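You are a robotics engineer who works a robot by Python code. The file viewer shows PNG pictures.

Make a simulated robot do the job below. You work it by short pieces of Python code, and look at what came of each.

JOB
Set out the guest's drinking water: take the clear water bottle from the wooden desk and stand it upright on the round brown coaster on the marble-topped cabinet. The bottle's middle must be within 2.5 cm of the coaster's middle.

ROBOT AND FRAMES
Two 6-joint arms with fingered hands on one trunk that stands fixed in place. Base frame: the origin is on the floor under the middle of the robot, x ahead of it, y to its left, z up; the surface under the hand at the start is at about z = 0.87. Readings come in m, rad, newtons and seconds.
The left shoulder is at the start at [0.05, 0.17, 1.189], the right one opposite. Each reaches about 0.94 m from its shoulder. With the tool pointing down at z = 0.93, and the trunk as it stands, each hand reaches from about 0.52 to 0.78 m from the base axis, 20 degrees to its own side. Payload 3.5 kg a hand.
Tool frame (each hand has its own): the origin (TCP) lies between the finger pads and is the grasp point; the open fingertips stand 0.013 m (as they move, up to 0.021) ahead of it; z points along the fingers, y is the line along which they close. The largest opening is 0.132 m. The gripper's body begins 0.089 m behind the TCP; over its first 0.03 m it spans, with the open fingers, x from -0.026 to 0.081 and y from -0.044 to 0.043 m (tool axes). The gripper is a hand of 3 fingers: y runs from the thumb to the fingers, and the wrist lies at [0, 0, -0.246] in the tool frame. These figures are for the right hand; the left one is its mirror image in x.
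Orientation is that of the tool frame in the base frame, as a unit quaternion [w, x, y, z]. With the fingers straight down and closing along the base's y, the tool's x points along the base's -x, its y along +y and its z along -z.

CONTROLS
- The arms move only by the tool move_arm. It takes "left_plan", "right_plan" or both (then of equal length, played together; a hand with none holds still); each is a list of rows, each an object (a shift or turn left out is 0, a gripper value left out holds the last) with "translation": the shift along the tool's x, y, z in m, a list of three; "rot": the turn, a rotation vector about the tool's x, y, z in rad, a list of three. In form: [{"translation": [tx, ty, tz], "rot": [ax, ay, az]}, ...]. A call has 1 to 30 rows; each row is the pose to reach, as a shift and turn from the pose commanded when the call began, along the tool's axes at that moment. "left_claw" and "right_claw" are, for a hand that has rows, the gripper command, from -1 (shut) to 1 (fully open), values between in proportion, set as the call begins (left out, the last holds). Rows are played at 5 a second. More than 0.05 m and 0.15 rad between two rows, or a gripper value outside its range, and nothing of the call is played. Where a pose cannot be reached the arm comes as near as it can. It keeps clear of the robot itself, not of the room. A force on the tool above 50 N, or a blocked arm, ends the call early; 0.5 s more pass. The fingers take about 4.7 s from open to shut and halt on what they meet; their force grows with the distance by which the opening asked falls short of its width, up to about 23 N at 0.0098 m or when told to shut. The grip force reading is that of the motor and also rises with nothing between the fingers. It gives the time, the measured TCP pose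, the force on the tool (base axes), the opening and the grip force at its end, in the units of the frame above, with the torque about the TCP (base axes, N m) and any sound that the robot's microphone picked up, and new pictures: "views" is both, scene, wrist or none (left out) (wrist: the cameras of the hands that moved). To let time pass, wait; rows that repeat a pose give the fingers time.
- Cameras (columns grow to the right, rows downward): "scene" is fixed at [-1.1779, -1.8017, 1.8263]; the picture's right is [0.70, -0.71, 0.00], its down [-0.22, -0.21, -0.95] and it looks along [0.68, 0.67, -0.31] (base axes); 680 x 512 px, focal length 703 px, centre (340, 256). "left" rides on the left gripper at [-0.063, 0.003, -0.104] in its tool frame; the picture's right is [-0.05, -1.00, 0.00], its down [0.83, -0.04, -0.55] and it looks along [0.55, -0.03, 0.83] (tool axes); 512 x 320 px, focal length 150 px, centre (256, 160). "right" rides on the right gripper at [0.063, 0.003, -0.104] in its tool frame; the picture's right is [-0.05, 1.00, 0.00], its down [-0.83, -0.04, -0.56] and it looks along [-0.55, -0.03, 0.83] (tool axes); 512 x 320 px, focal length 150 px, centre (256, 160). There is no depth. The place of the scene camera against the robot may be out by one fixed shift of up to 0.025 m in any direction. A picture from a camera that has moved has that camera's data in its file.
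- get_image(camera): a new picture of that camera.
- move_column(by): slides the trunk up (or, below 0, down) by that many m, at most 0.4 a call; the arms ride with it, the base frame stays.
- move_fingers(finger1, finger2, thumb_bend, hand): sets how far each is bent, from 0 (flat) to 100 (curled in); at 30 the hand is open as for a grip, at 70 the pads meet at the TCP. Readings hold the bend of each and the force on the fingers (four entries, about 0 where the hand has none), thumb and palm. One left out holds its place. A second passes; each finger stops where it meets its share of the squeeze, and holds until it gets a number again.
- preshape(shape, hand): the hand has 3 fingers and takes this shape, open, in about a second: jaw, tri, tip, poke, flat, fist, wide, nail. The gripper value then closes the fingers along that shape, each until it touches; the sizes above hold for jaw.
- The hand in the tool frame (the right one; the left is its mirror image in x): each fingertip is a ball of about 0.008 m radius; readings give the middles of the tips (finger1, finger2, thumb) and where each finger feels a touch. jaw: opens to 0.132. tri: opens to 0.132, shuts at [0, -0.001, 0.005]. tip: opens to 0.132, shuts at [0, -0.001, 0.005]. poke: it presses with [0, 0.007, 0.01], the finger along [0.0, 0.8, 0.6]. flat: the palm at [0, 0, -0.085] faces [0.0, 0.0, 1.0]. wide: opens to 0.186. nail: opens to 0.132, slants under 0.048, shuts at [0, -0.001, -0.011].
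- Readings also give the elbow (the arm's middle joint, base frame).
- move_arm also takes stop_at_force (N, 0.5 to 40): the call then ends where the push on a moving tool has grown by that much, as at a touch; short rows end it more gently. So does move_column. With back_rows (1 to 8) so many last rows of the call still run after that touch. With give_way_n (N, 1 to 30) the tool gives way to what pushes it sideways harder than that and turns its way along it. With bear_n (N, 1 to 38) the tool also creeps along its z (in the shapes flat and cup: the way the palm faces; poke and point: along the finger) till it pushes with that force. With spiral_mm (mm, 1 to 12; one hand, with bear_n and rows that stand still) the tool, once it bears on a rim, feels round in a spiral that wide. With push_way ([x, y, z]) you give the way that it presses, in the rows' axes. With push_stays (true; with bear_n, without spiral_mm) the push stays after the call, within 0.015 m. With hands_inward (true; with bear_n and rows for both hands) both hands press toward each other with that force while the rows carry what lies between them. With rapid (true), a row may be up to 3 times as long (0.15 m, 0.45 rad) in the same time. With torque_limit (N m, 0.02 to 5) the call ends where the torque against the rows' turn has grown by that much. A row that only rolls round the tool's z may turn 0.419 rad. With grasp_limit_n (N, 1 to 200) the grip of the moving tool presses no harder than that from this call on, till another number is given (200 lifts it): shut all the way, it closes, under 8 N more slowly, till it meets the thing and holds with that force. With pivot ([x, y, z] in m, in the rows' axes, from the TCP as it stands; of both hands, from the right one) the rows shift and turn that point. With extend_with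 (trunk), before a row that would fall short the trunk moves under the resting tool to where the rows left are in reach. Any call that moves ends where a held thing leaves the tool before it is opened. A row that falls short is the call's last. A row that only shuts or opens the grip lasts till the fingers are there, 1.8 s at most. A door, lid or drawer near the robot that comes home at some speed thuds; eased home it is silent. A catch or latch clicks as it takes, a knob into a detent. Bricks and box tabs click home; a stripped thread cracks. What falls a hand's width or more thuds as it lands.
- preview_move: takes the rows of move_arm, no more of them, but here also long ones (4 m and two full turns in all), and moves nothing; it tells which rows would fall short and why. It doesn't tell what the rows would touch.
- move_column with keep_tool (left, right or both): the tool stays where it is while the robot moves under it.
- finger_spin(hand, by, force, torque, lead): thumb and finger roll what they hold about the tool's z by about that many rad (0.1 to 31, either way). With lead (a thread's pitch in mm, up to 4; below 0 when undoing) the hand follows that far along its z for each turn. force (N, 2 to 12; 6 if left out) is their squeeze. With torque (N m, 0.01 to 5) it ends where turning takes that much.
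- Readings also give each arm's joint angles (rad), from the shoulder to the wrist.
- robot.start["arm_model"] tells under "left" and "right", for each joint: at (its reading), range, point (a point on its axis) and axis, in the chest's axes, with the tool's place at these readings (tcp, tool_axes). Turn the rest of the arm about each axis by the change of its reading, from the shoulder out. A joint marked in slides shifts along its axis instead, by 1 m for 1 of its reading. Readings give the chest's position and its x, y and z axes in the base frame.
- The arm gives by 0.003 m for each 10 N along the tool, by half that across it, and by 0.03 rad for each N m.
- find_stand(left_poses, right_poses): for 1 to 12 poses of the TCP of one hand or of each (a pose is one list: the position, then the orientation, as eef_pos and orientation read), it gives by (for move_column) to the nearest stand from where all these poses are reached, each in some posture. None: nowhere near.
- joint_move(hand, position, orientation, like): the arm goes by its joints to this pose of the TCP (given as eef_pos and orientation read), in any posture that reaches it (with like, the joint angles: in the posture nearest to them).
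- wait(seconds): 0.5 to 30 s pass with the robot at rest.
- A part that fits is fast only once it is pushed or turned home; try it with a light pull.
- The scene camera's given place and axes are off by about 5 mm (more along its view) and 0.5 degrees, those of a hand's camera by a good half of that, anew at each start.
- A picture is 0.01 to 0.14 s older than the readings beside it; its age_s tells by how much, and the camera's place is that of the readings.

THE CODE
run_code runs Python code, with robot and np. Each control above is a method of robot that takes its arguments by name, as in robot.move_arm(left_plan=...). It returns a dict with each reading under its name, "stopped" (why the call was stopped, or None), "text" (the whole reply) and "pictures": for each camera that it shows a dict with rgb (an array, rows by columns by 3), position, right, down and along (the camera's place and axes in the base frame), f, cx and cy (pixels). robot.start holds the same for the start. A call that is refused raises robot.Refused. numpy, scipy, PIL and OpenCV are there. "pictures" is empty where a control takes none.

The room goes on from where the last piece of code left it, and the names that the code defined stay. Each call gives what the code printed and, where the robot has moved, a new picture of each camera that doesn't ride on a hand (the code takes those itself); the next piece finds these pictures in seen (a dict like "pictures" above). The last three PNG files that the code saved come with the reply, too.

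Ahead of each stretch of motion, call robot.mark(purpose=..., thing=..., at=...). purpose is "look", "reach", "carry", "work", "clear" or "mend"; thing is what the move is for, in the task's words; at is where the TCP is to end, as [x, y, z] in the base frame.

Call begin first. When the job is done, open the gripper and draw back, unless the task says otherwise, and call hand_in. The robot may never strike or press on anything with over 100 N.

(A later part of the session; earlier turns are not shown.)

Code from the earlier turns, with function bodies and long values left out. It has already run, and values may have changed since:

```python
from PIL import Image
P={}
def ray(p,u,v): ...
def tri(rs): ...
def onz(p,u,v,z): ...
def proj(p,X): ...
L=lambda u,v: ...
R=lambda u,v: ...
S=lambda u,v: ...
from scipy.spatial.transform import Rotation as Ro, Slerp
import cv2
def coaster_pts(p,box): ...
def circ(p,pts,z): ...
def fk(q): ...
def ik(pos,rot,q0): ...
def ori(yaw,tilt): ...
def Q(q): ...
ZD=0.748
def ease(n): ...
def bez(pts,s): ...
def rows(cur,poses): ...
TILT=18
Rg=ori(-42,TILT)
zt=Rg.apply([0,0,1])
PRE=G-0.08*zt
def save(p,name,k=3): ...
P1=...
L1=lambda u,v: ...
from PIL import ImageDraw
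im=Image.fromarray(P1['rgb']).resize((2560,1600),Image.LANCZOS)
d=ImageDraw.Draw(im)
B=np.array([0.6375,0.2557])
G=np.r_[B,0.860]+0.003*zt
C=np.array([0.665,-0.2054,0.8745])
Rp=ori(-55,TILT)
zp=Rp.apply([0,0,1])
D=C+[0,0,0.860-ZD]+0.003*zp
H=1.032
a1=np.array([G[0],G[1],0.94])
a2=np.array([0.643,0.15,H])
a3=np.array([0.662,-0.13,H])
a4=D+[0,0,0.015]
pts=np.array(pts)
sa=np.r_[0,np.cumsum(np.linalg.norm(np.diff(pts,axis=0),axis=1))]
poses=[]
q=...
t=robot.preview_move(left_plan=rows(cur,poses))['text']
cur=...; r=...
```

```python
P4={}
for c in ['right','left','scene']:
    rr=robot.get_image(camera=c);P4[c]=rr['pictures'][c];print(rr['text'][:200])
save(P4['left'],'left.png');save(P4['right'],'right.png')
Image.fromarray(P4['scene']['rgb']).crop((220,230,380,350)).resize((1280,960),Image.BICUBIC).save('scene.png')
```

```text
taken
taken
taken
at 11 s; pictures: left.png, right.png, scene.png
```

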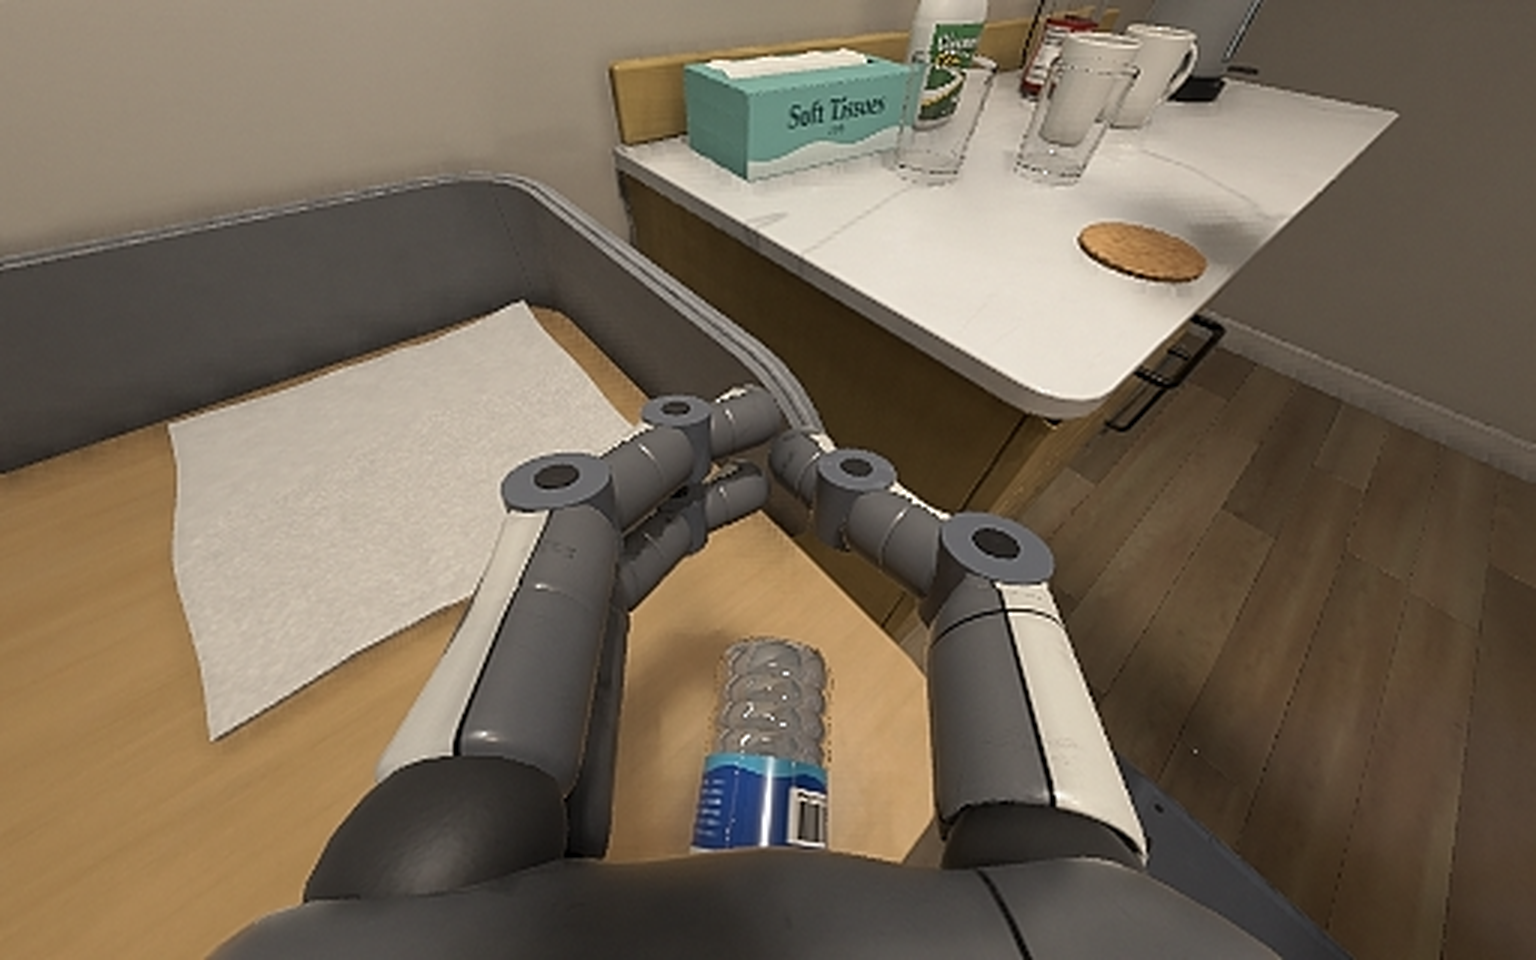

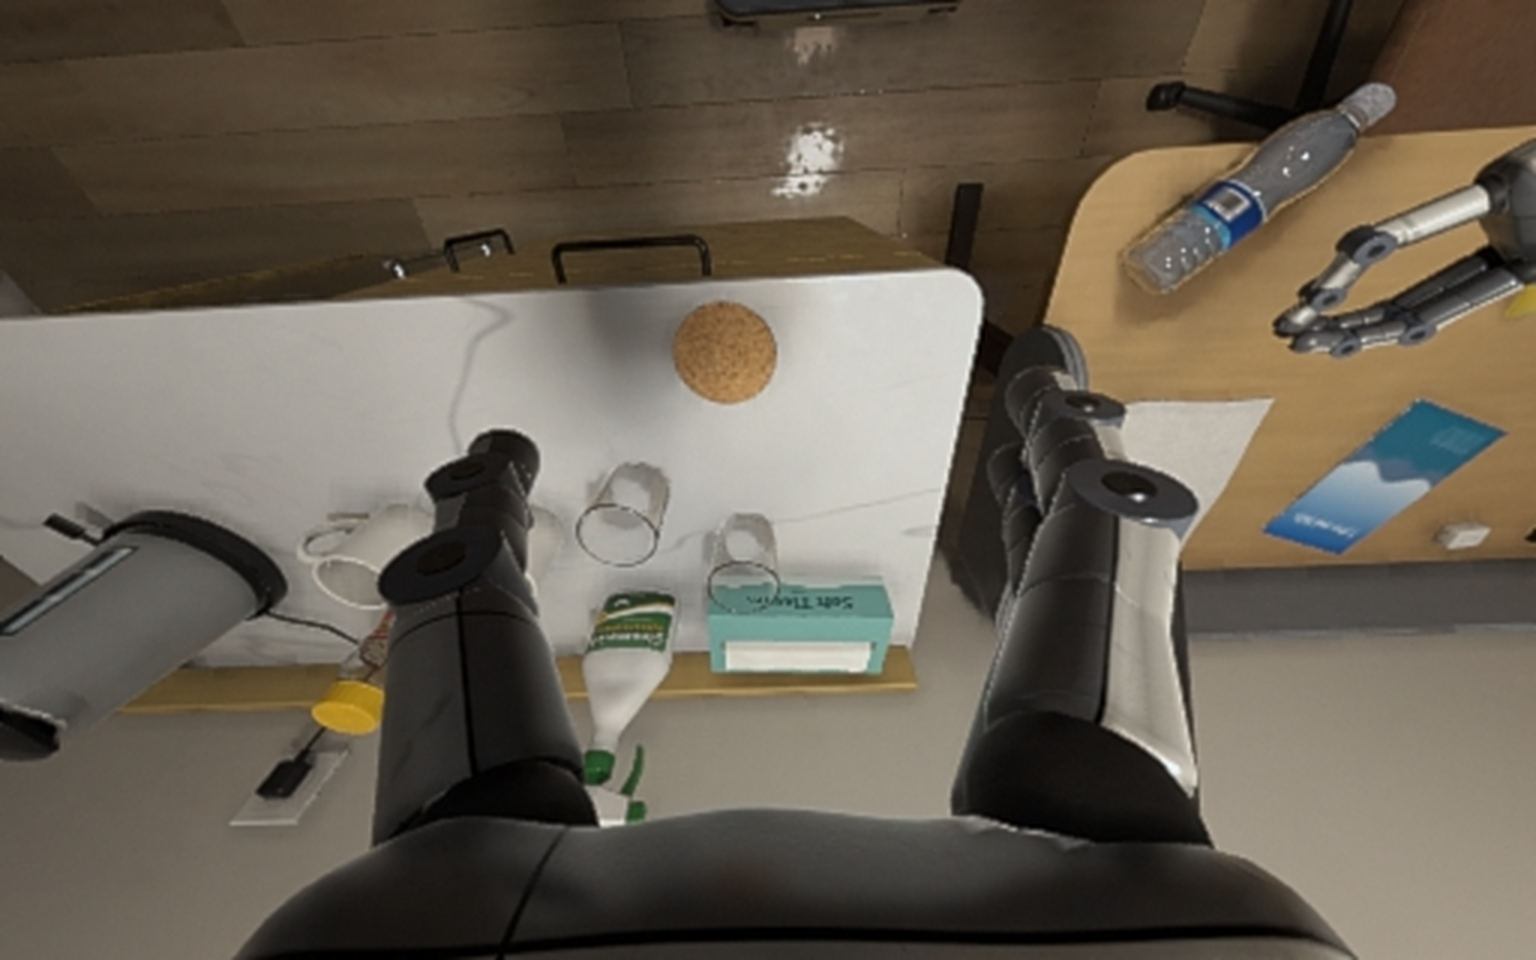

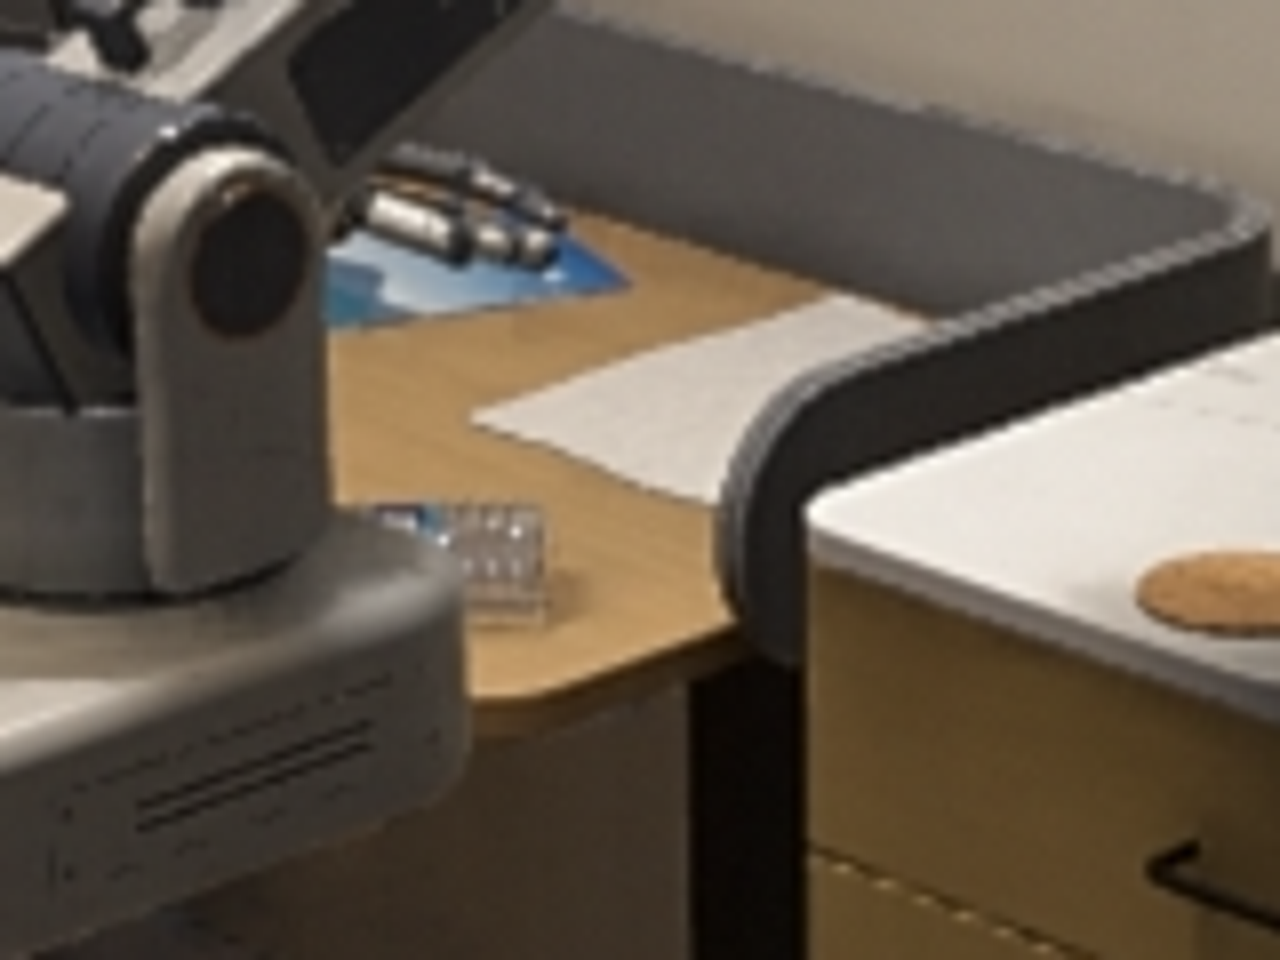

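```python
def pose(r): return np.array(r['left_eef_pos']),Q(r['left_orientation'])
cur=pose(r)
def toolcam(p,ps):
    a,Rr=ps;Ri=Rr.inv()
    return dict(position=Ri.apply(p['position']-a),right=Ri.apply(p['right']),down=Ri.apply(p['down']),along=Ri.apply(p['along']),f=p['f'],cx=p['cx'],cy=p['cy'])
TC=toolcam(P4['left'],cur);print(TC)
def onx(u,v,x):
    o,d=ray(TC,u/3,v/3);return o+d*(x-o[0])/d[0]
for n,x,l in (('f1',-0.021,[((397,500),(445,412)),((455,488),(577,407)),((556,476),(676,408))]),('th',-0.009,[((1104,572),(1076,481)),((1088,567),(938,473)),((996,543),(855,467))])):
    for a,b in l: print(n,onx(*a,x-0.001),onx(*b,x))
# triangulated thumb joints
for a,b in (((996,543),(1373,248)),((855,467),(1325,295)),((556,476),(1417,333)),((676,408),(1347,347))):
    X,e=tri([ray(P4['left'],a[0]/3,a[1]/3),ray(P4['right'],b[0]/3,b[1]/3)]);print(cur[1].inv().apply(X-cur[0]),e)
print('base',onz(P4['right'],1143/3,272/3,0.78),'cap',onz(P4['right'],1382/3,97/3,0.78))
print('left axis pts',onz(P4['left'],775/3,680/3,0.78),onz(P4['left'],760/3,845/3,0.78))
print('desk edge',onz(P4['right'],1160/3,149/3,0.748),onz(P4['right'],1500/3,127/3,0.748))
Image.fromarray(P4['right']['rgb']).crop((360,15,480,105)).resize((1200,900),Image.BICUBIC).save('right.png')
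```

```text
{'position': array([-0.0622,  0.0029, -0.1038]), 'right': array([-0.053 , -0.9986, -0.0003]), 'down': array([ 0.8314, -0.044 , -0.554 ]), 'along': array([ 0.5532, -0.0296,  0.8325]), 'f': 150.0, 'cx': 256.0, 'cy': 160.0}
f1 [-0.022   0.0531 -0.0525] [-0.021   0.0643 -0.0227]
f1 [-0.022   0.047  -0.0491] [-0.021   0.0404 -0.0175]
f1 [-0.022   0.034  -0.0448] [-0.021   0.0202 -0.0157]
th [-0.01   -0.057  -0.0489] [-0.009  -0.0703 -0.0185]
th [-0.01   -0.0549 -0.0478] [-0.009  -0.0387 -0.0178]
th [-0.01   -0.0411 -0.0425] [-0.009  -0.0198 -0.0168]
[-0.0062 -0.0441 -0.0373] [0.0006, 0.0006]
[-0.0042 -0.0223 -0.0102] [0.001, 0.001]
[-0.0161  0.0378 -0.0369] [0.0006, 0.0006]
[-0.0163  0.0219 -0.0061] [0.0004, 0.0004]
base [0.6286 0.238  0.78  ] cap [0.4936 0.3908 0.78  ]
left axis pts [0.6198 0.2519 0.78  ] [0.5716 0.3037 0.78  ]
desk edge [0.5213 0.2327 0.748 ] [0.5209 0.5545 0.748 ]
at 11 s; pictures: right.png
```

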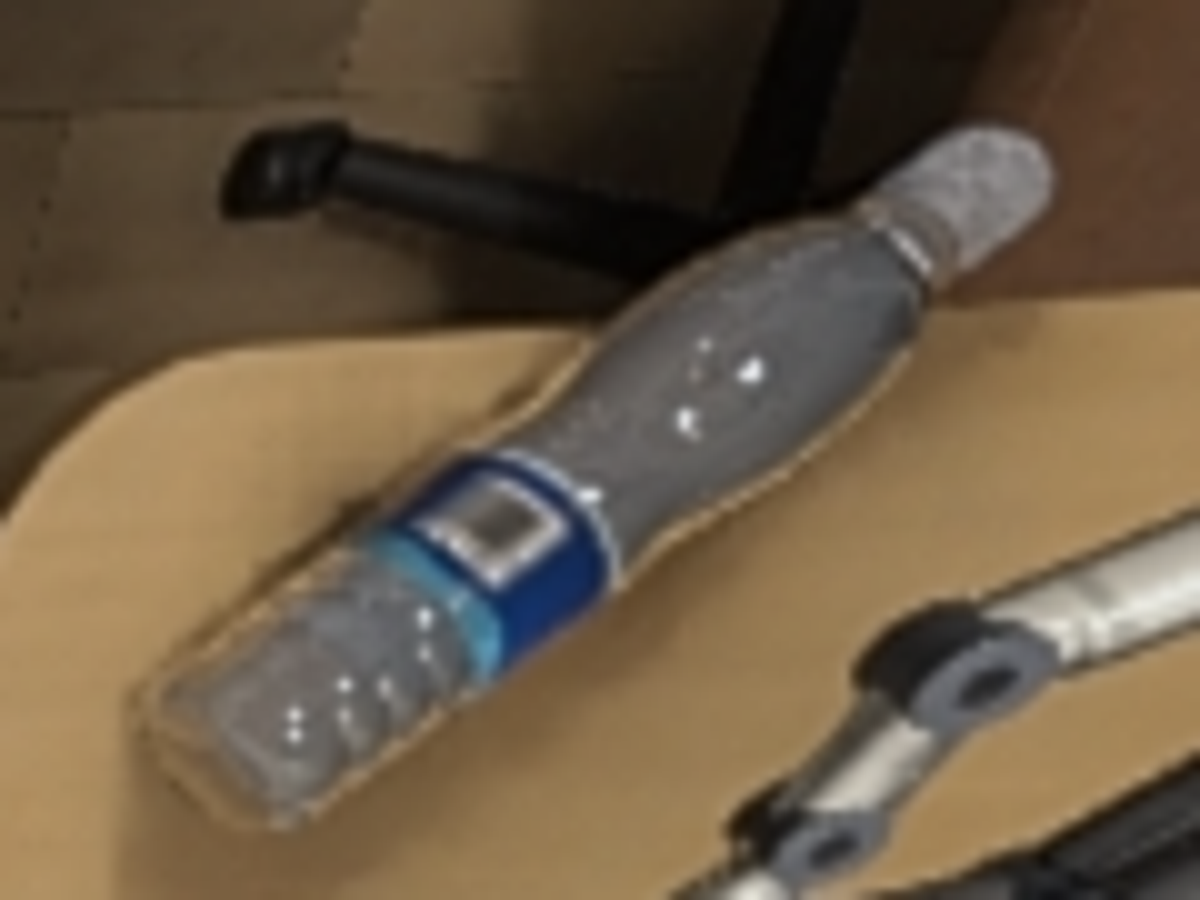

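```python
poly=np.array([(722,42),(745,34),(790,33),(835,39),(848,50),(839,125),(834,148),(838,158),(830,167),(850,195),(865,235),(866,275),(856,325),(838,372),(837,405),(829,450),(818,510),(808,540),(785,558),(755,562),(722,548),(705,510),(699,450),(694,395),(696,370),(684,330),(678,280),(683,235),(700,192),(728,160),(722,150),(726,140),(725,125)],np.float32)
an=np.linspace(0,2*np.pi,48)
for s in np.arange(0,0.21,0.01):
    best=0
    for rad in np.arange(0.008,0.04,0.0005):
        if all(cv2.pointPolygonTest(poly,tuple(3*proj(P1,[B[0]+rad*np.cos(a),B[1]+rad*np.sin(a),ZD+s])),True)>-1.5 for a in an): best=rad
    print(round(s,3),round(best,4),end=' | ')
prof=[(0,0.028),(0.008,0.032),(0.03,0.032),(0.055,0.032),(0.085,0.032),(0.095,0.031),(0.11,0.028),(0.125,0.03),(0.145,0.032),(0.16,0.028),(0.172,0.02),(0.18,0.014),(0.186,0.0155),(0.204,0.0155)]
def overlay(p,base,ax,box,k,name):
    im=Image.fromarray(p['rgb']).crop(box).resize(((box[2]-box[0])*k,(box[3]-box[1])*k),Image.BICUBIC)
    m=np.zeros((im.size[1],im.size[0]),np.uint8)
    u=np.cross(ax,[0.3,0.5,0.8]);u/=np.linalg.norm(u);v=np.cross(ax,u)
    rings=[np.array([k*(proj(p,base+ax*s+rad*(u*np.cos(a)+v*np.sin(a)))-box[:2]) for a in an]) for s,rad in prof]
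    for a,b in zip(rings,rings[1:]): cv2.fillConvexPoly(m,cv2.convexHull(np.clip(np.vstack([a,b]),-2e4,2e4).astype(np.int32)),1)
    A=np.array(im);cs,_=cv2.findContours(m,cv2.RETR_EXTERNAL,cv2.CHAIN_APPROX_NONE);cv2.drawContours(A,cs,-1,(255,0,0),1)
    Image.fromarray(A).save(name)
bb=np.array([0.631,0.238,0.78]);ba=np.array([0.4936-0.631,0.3908-0.238,0]);ba/=np.linalg.norm(ba)
overlay(P4['right'],bb,ba,(360,15,480,105),10,'right.png');overlay(P4['left'],bb,ba,(190,190,330,300),8,'left.png')
YA=np.degrees(np.arctan2(ba[1],ba[0]));print('\nyaw',YA)
```

```text
0.0 0.0305 | 0.01 0.032 | 0.02 0.033 | 0.03 0.033 | 0.04 0.033 | 0.05 0.0325 | 0.06 0.032 | 0.07 0.032 | 0.08 0.0315 | 0.09 0.031 | 0.1 0.03 | 0.11 0.0285 | 0.12 0.0295 | 0.13 0.0305 | 0.14 0.031 | 0.15 0.031 | 0.16 0.029 | 0.17 0.024 | 0.18 0.015 | 0.19 0.015 | 0.2 0.015 | 
yaw 131.96234273849274
at 11 s; pictures: right.png, left.png
```

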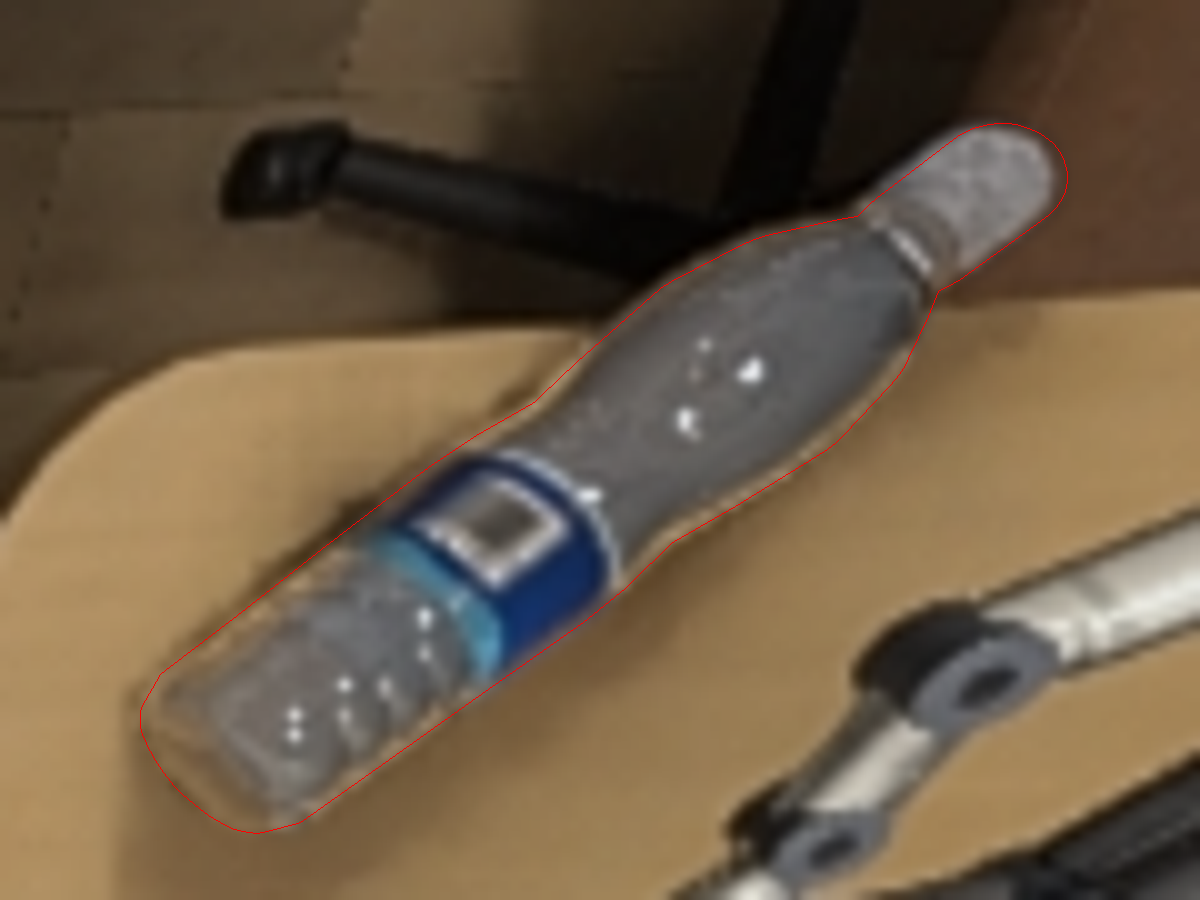

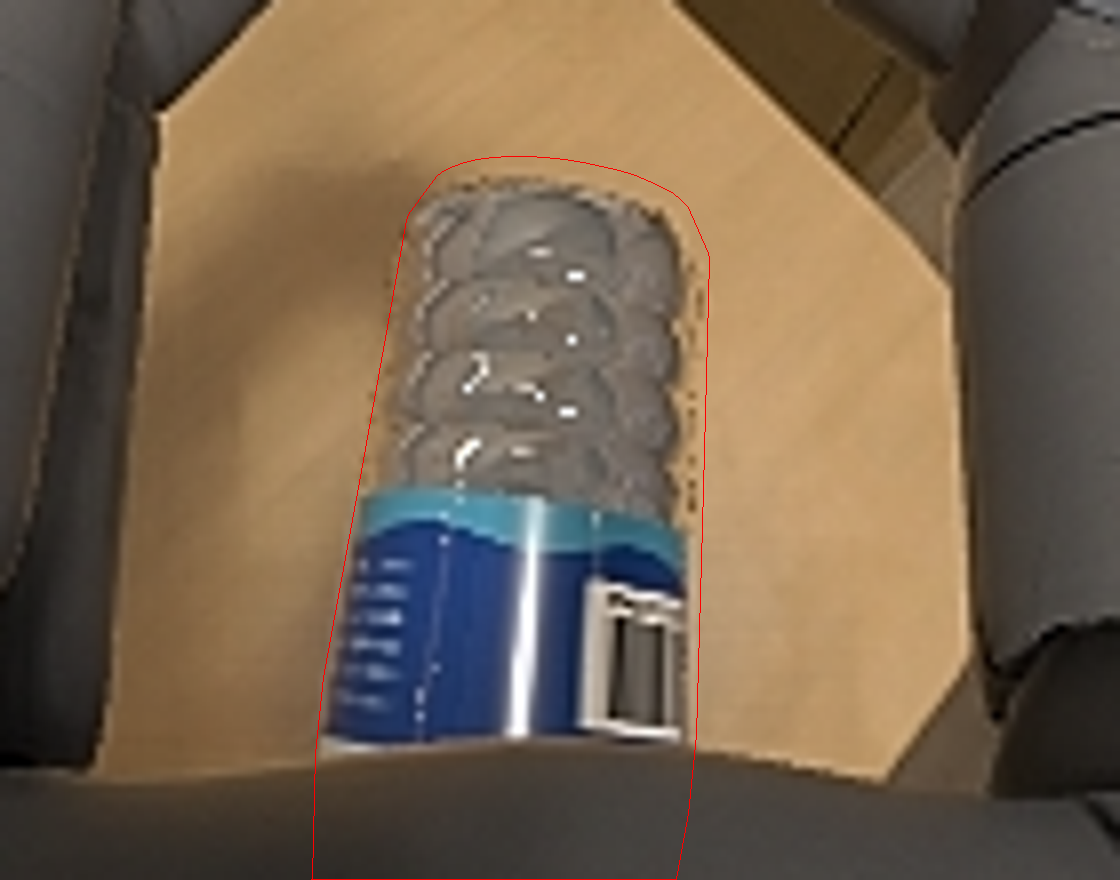

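```python
bb=np.array([0.630,0.2385,0.78])
SG=0.105
GW=bb+ba*SG;print(GW)
Rd=ori(YA,90)
PRE2=np.r_[GW[:2],0.85]
def trap(n,a=0.2):
    t=(np.arange(n)+0.5)/n;v=np.minimum(1,np.minimum(t,1-t)/a);return np.cumsum(v)/v.sum()
sl=Slerp([0,1],Ro.concatenate([cur[1],ori(YA-180,90)]))
app=[(bez([cur[0],[0.60,0.29,0.94],np.r_[GW[:2],0.91],PRE2],s),sl(min(s,1))*Ro.from_rotvec([0,0,np.pi*s])) for s in trap(29)]
q=np.array(r['left_joint angles'])
for i,(a,b) in enumerate(app):
    q=ik(a,b,q)
    if i%4==0: print(a.round(3),q.round(2),(a+b.apply([[0,0.075,0.005],[0,-0.075,0.005]]))[:,2])
print(robot.preview_move(left_plan=rows(cur,app))['text'])
G2=np.r_[GW[:2],0.77];q=ik(G2,Rd,q);print(q)
car=[]
for s in np.linspace(0,1,11):
    a=bez([np.r_[GW[:2],0.86],np.r_[GW[:2],1.0],[0.68,0.25,1.04]],s)
    b=ori(YA+(305-YA)*s,90*(1-s**2));car.append((a,b));q=ik(a,b,q);print(a.round(3),q.round(2))
for yp in (-55,-65):
    Rp=ori(yp,0);zp=Rp.apply([0,0,1]);D=C+[0,0,SG]+0.055*zp
    print(ik(D,Rp,q),ik(D-0.12*zp,Rp,q))
    print(robot.preview_move(left_plan=rows(cur,app[4::4]+[(G2,Rd)]+car+[(D+[0,0,0.04],Rp),(D,Rp),(D-0.12*zp,Rp)]))['text'])
```

```text
[0.5598 0.3166 0.78  ]
[0.637 0.253 0.95 ] [ 0.52  1.25  0.    0.08  1.35 -1.18 -0.24] [0.9495 0.9473]
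[0.627 0.263 0.947] [ 0.53  1.29  0.    0.08  1.21 -1.19 -0.45] [0.9648 0.9245]
[0.608 0.28  0.938] [ 0.53  1.36  0.    0.07  0.95 -1.21 -0.84] [0.9796 0.89  ]
[0.591 0.294 0.925] [ 0.5   1.41  0.    0.07  0.71 -1.25 -1.26] [0.969  0.8729]
[0.576 0.305 0.907] [ 0.45  1.44  0.    0.08  0.48 -1.29 -1.69] [0.9359 0.87  ]
[0.565 0.313 0.885] [ 0.39  1.44  0.    0.09  0.26 -1.34 -2.13] [0.8928 0.8682]
[0.56  0.316 0.86 ] [ 0.31  1.41  0.    0.11  0.07 -1.38 -2.54] [0.8561 0.8546]
[0.56  0.317 0.85 ] [ 0.28  1.4   0.    0.12  0.   -1.4  -2.69] [0.845 0.845]
left hand would fall short: row 27, 28, 29 (row 27: the arm would meet the robot's body; short by 0.002 m and 3.072 rad; another posture of the arm reaches the last pose; with extend_with the robot looks for a place from which the rows are in reach)
left fingertips at the last pose, as now bent (base frame): [[0.548, 0.321, 0.845], [0.563, 0.302, 0.845], [0.567, 0.322, 0.847]]
[ 0.2796  1.2565  0.      0.1373  0.0001 -1.2565 -2.6893]
[0.56  0.317 0.86 ] [ 0.28  1.42  0.    0.12  0.   -1.42 -2.69]
[0.561 0.316 0.887] [ 0.27  1.47  0.    0.12 -0.01 -1.48 -2.38]
[0.565 0.314 0.912] [ 0.26  1.51  0.    0.13 -0.03 -1.57 -2.06]
[0.571 0.311 0.935] [ 0.25  1.55  0.    0.15 -0.03 -1.69 -1.76]
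[0.579 0.306 0.956] [ 0.26  1.58  0.    0.19  0.03 -1.83 -1.46]
[0.59  0.3   0.975] [ 0.3   1.59  0.    0.22  0.15 -1.96 -1.17]
[0.603 0.293 0.992] [ 0.35  1.59  0.    0.25  0.36 -2.04 -0.86]
[0.619 0.284 1.007] [ 0.42  1.56  0.    0.26  0.63 -2.04 -0.56]
[0.637 0.274 1.02 ] [ 0.49  1.52  0.    0.24  0.93 -1.94 -0.32]
[0.657 0.263 1.031] [ 0.53  1.43  0.    0.21  1.24 -1.74 -0.2 ]
[0.68 0.25 1.04] [ 0.52  1.31  0.    0.16  1.59 -1.49 -0.26]
[-0.4092  1.2077  0.      0.1686  2.0951 -0.6497 -0.628 ] [-0.2698  1.1379  0.      0.0784  2.0409 -0.7959 -0.628 ]
left hand would fall short: row 7, 8, 9, 10, 15, 16 (row 7: the arm would meet the robot's body; short by 0.005 m and 2.88 rad; another posture of the arm reaches the last pose; with extend_with the robot looks for a place from which the rows are in reach)
left fingertips at the last pose, as now bent (base frame): [[0.636, -0.153, 0.992], [0.637, -0.153, 0.968], [0.623, -0.16, 0.98]]
[-0.3622  1.2196  0.      0.1878  1.9103 -0.8335 -0.4836] [-0.1912  1.1689  0.      0.1146  1.8472 -1.0005 -0.4836]
left hand would fall short: row 7, 8, 9, 10, 15, 16 (row 7: the arm would meet the robot's body; short by 0.005 m and 2.88 rad; another posture of the arm reaches the last pose; with extend_with the robot looks for a place from which the rows are in reach)
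left fingertips at the last pose, as now bent (base frame): [[0.646, -0.149, 0.992], [0.647, -0.148, 0.968], [0.631, -0.153, 0.98]]
at 11 s; pictures: scene
```

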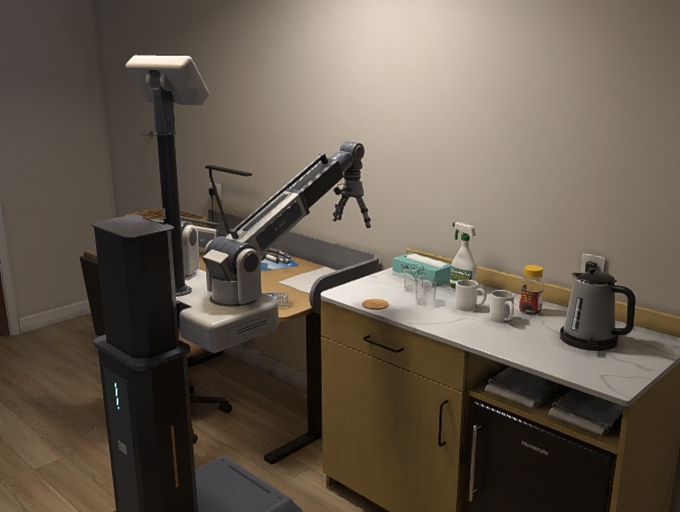

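```python
def rows(cur,poses):
    p,r=cur;out=[];last=np.zeros(3)
    for a,b in poses:
        v=(r.inv()*b).as_rotvec();n=np.linalg.norm(v)
        if n>1e-6:
            w=v*(n-2*np.pi)/n
            if np.linalg.norm(w-last)<np.linalg.norm(v-last): v=w
        last=v;out.append({'translation':r.inv().apply(a-p).tolist(),'rot':v.tolist()})
    return out
rw=rows(cur,app);print(np.linalg.norm(np.diff([x['rot'] for x in rw],axis=0),axis=1).max(),max((a[1].inv()*b[1]).magnitude() for a,b in zip(app,app[1:])),rw[-1])
print(robot.preview_move(left_plan=rw)['text'])
car=[];q=ik(G2,Rd,np.array([0.28,1.25,0,0.14,0,-1.25,-2.69]))
for s in np.linspace(0,1,11):
    a=bez([np.r_[GW[:2],0.86],np.r_[GW[:2],1.0],[0.68,0.15,1.04]],s)
    b=ori(YA+(305-YA)*s,90*(1-s**3));car.append((a,b));q=ik(a,b,q);print(a.round(3),q.round(2))
Rp=ori(-55,0);zp=Rp.apply([0,0,1]);D=C+[0,0,SG]+0.055*zp
print(robot.preview_move(left_plan=rows(cur,app[4::4]+[(G2,Rd)]+car+[(D+[0,0,0.04],Rp),(D,Rp),(D-0.12*zp,Rp)]))['text'])
```

```text
0.16951889644532736 0.14933458394460652 {'translation': [0.1264568550935577, -0.004933287543401516, -0.06423204082796424], 'rot': [1.8903552518187217, -0.10378880759989041, 2.6113724710093855]}
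every row is in reach
left fingertips at the last pose, as now bent (base frame): [[0.548, 0.321, 0.845], [0.563, 0.302, 0.845], [0.567, 0.322, 0.847]]
[0.56  0.317 0.86 ] [ 0.28  1.42  0.    0.12  0.   -1.42 -2.69]
[0.561 0.315 0.887] [ 0.28  1.47  0.    0.11 -0.   -1.47 -2.38]
[0.565 0.31  0.912] [ 0.26  1.51  0.    0.12 -0.01 -1.53 -2.07]
[0.571 0.302 0.935] [ 0.24  1.56  0.    0.13 -0.01 -1.6  -1.75]
[0.579 0.29  0.956] [ 0.23  1.59 -0.    0.15  0.01 -1.69 -1.43]
[0.59  0.275 0.975] [ 0.23  1.62  0.    0.17  0.09 -1.8  -1.12]
[0.603 0.257 0.992] [ 0.25  1.63  0.    0.2   0.23 -1.88 -0.81]
[0.619 0.235 1.007] [ 0.3   1.62  0.    0.21  0.47 -1.9  -0.5 ]
[0.637 0.21  1.02 ] [ 0.36  1.57  0.    0.2   0.77 -1.82 -0.24]
[0.657 0.182 1.031] [ 0.4   1.48  0.    0.17  1.14 -1.61 -0.12]
[0.68 0.15 1.04] [ 0.36  1.29  0.    0.12  1.64 -1.33 -0.29]
every row is in reach
left fingertips at the last pose, as now bent (base frame): [[0.636, -0.153, 0.992], [0.637, -0.153, 0.968], [0.623, -0.16, 0.98]]
at 11 s; pictures: scene
```

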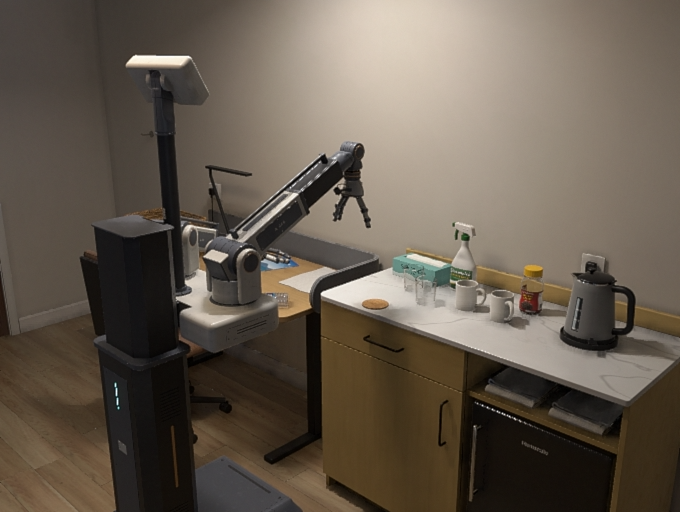

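```python
app=[(bez([cur[0],[0.60,0.29,0.945],np.r_[GW[:2],0.92],PRE2],s),sl(min(s,1))*Ro.from_rotvec([0,0,np.pi*s])) for s in trap(30,0.11)]
def brief(r): print('\n'.join(l for l in r['text'].split('\n') if not l.startswith(('right','chest','trunk'))))
def pics():
    return {c:robot.get_image(camera=c)['pictures'][c] for c in ('left','right','scene')}
robot.mark(purpose='mend',thing='clear water bottle',at=G2.tolist())
r=robot.move_arm(left_plan=rows(cur,app),left_claw=0.55);brief(r);cur=app[-1]
P5=pics()
overlay(P5['left'],bb,ba,(0,0,512,320),3,'left.png');overlay(P5['right'],bb,ba,(340,0,512,130),7,'right.png')
```

```text
clock: 17.3
left_eef_pos: [0.5609, 0.3177, 0.85]
left_orientation: [0.0, 0.914, -0.407, 0.0]
left_contact_force: [0.3, 0.4, 0.2]
left_wrist_torque: [0.01, 0.02, -0.02]
left_finger_gap: 0.1016
left_finger_force: 0.0
left_shape: jaw
left_bend: [39.0, 39.0, 40.0]
left_finger forces: [0.1, 0.0, 0.1, 0.0, 0.1, 0.0]
left_fingertips: [[-0.0122, 0.0589, 0.0048], [0.0114, 0.0591, 0.0054], [-0.0002, -0.0603, 0.0043]]
left_joint angles: [0.281, 1.4, 0.0, 0.117, 0.002, -1.4, -2.691]
left_elbow: [0.4635, 0.2905, 1.1121]
left joints allow a turn about the tool's z of: [0.175, -5.585]
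at 17 s; pictures: scene, left.png, right.png
```

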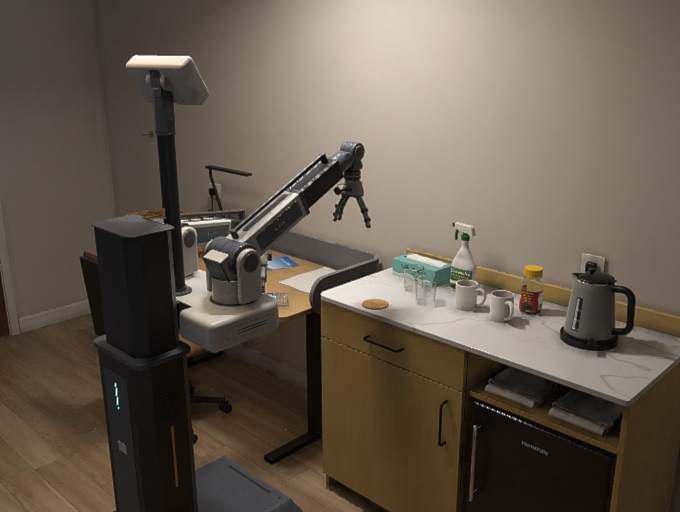

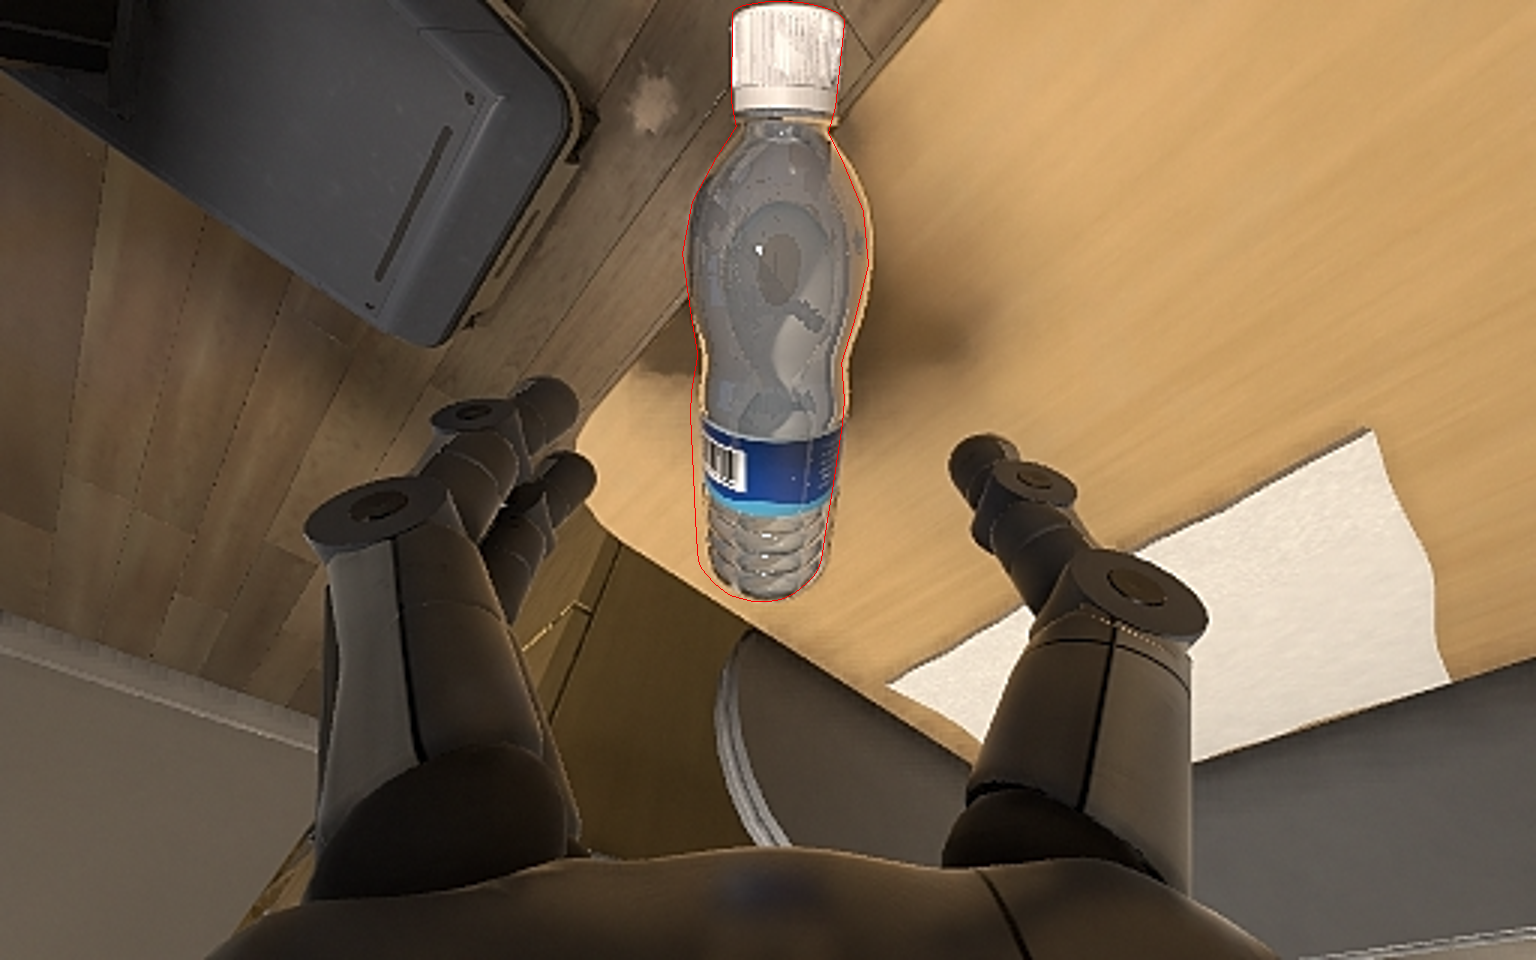

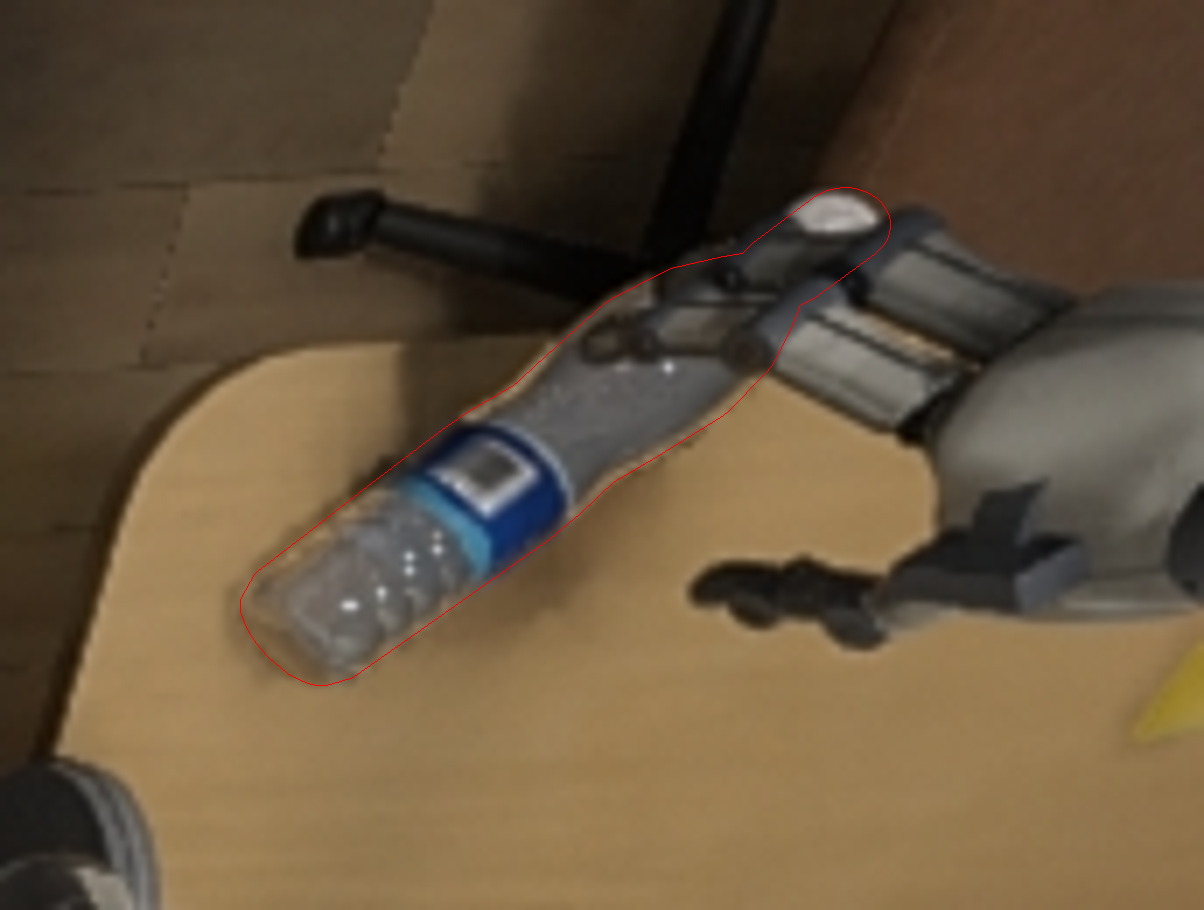

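```python
a0=cur[0];a1=np.r_[GW[:2]+0.0005*np.array([0.744,0.669]),0.772]
poses=[(a0+(a1-a0)*s,Rd) for s in ease(7)]
robot.mark(purpose='mend',thing='clear water bottle',at=[a1[0],a1[1],0.762])
r=robot.move_arm(left_plan=rows(cur,poses),left_claw=0.25,grasp_limit_n=200);cur=poses[-1];brief(r)
if r['stopped'] is None:
    r=robot.move_arm(left_plan=[{'translation':[0,0,z]} for z in np.arange(0.002,0.0141,0.002)],stop_at_force=2.0);brief(r)
    P6=pics();save(P6['left'],'left.png')
```

```text
clock: 19.1
left_eef_pos: [0.5606, 0.3161, 0.7715]
left_orientation: [0.001, 0.914, -0.406, 0.0]
left_contact_force: [-0.5, -0.1, 0.1]
left_wrist_torque: [0.01, -0.01, -0.03]
left_finger_gap: 0.0824
left_finger_force: 0.0
left_shape: jaw
left_bend: [45.0, 45.0, 45.0]
left_finger forces: [0.1, 0.0, 0.0, 0.0, 0.1, 0.0]
left_fingertips: [[-0.0119, 0.0492, 0.0048], [0.0119, 0.0493, 0.0065], [0.0, -0.0503, 0.0043]]
left_joint angles: [0.281, 1.262, 0.0, 0.136, 0.002, -1.262, -2.69]
left_elbow: [0.4662, 0.2907, 1.0519]
left joints allow a turn about the tool's z of: [0.175, -5.585]
clock: 20.7
left_eef_pos: [0.5606, 0.3161, 0.7642]
left_orientation: [0.001, 0.914, -0.406, 0.0]
left_contact_force: [-0.9, 0.4, 1.2]
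left_wrist_torque: [-0.01, 0.04, -0.03]
left_finger_gap: 0.0822
left_finger_force: 0.1
left_shape: jaw
left_bend: [45.0, 45.0, 45.0]
left_finger forces: [0.1, 1.0, 0.1, 0.1, 0.1, 0.1]
left_fingertips: [[-0.0119, 0.0492, 0.0048], [0.0119, 0.0493, 0.0065], [0.0, -0.0503, 0.0043]]
left_touch: [-, [0.0101, 0.0515, 0.0146], -]
left_joint angles: [0.279, 1.25, 0.0, 0.14, 0.003, -1.25, -2.69]
left_elbow: [0.4678, 0.2927, 1.0432]
left joints allow a turn about the tool's z of: [0.175, -5.585]
stopped in row 6 (left hand): the force on the tool changed by as much as was asked; the commanded pose now lies on the row's line, as far along as the tool got
at 21 s; pictures: scene, left.png
```

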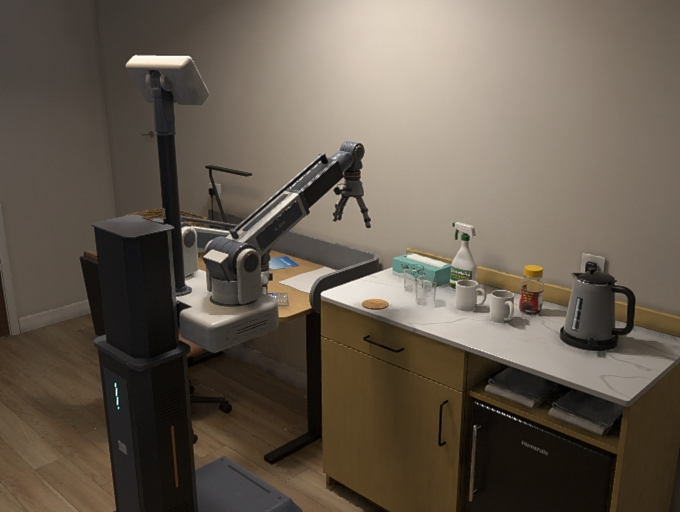

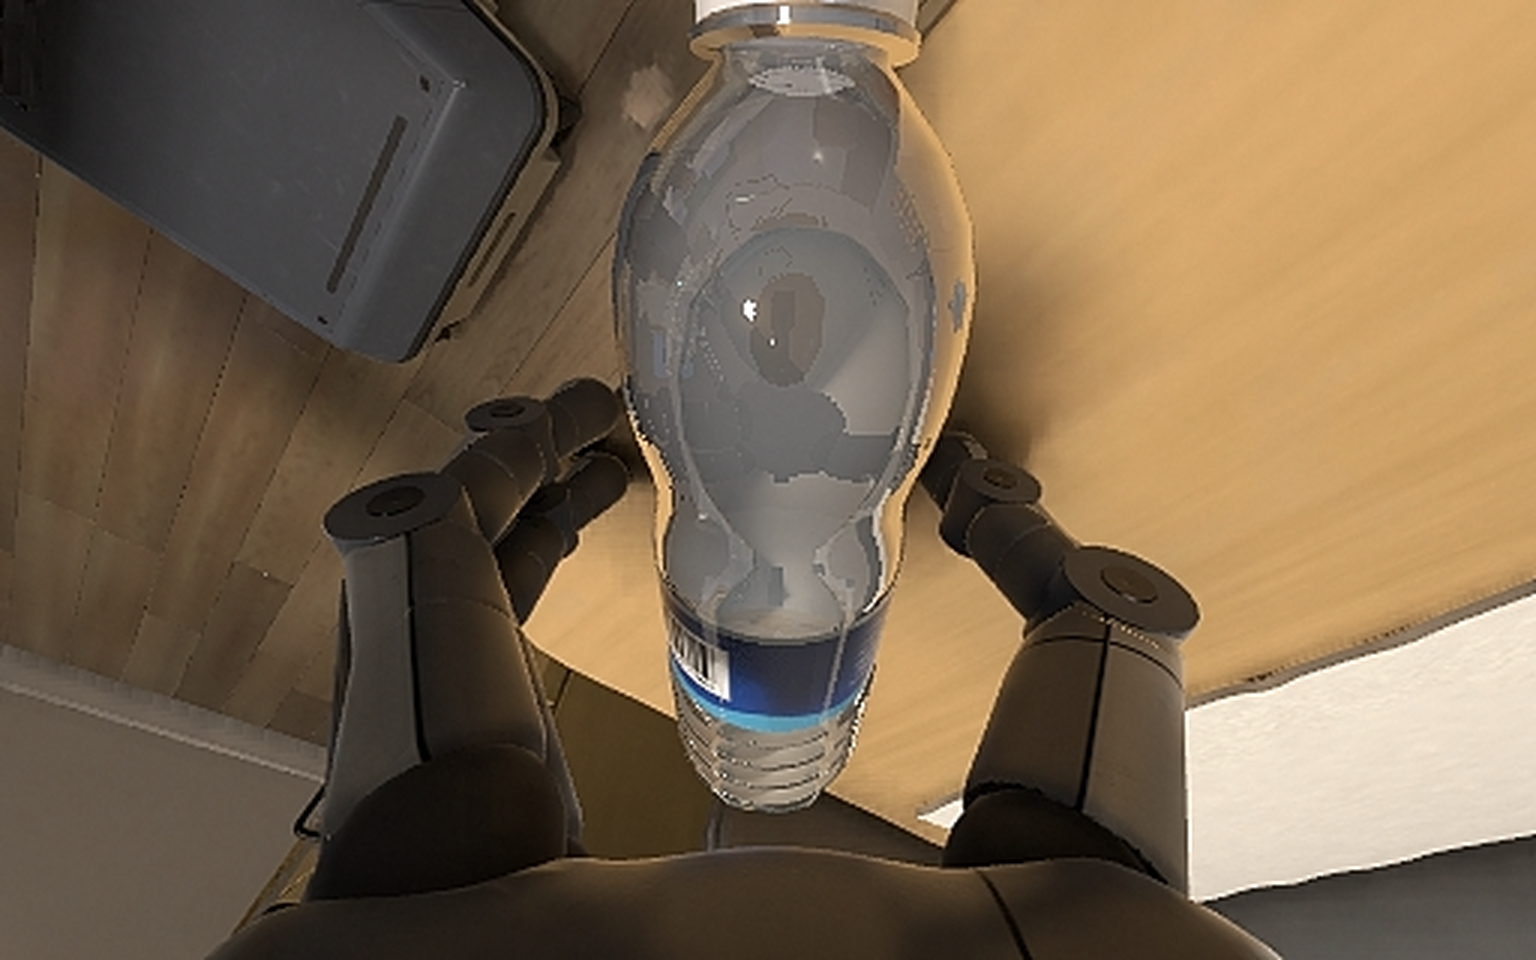

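```python
cur=(np.r_[cur[0][:2],0.7642],Rd)
r=robot.move_arm(left_plan=[{'translation':[0,0,0]}],left_claw=-1);brief(r)
P7=pics();save(P7['left'],'left.png');overlay(P7['right'],bb,ba,(340,0,512,130),7,'right.png')
```

```text
clock: 23.2
left_eef_pos: [0.5606, 0.3171, 0.7647]
left_orientation: [0.003, 0.914, -0.406, 0.001]
left_contact_force: [-0.6, -0.6, -0.3]
left_mean force: [0.22, 0.15, -0.02]
left_wrist_torque: [-0.07, 0.03, -0.01]
left_finger_gap: 0.039
left_finger_force: 22.6
left_shape: jaw
left_bend: [57.0, 58.0, 60.0]
left_finger forces: [4.8, 17.4, 0.1, 0.1, 17.9, 0.0]
left_fingertips: [[-0.0119, 0.03, 0.0039], [0.0119, 0.0272, 0.0056], [-0.0001, -0.0229, 0.0023]]
left_touch: [[-0.012, 0.0246, 0.0016], [0.0109, 0.0243, 0.0051], [0.001, -0.0188, -0.0027]]
left_joint angles: [0.281, 1.25, 0.0, 0.14, 0.005, -1.251, -2.691]
left_elbow: [0.4689, 0.2907, 1.0427]
left joints allow a turn about the tool's z of: [0.175, -5.585]
at 23 s; pictures: scene, left.png, right.png
```

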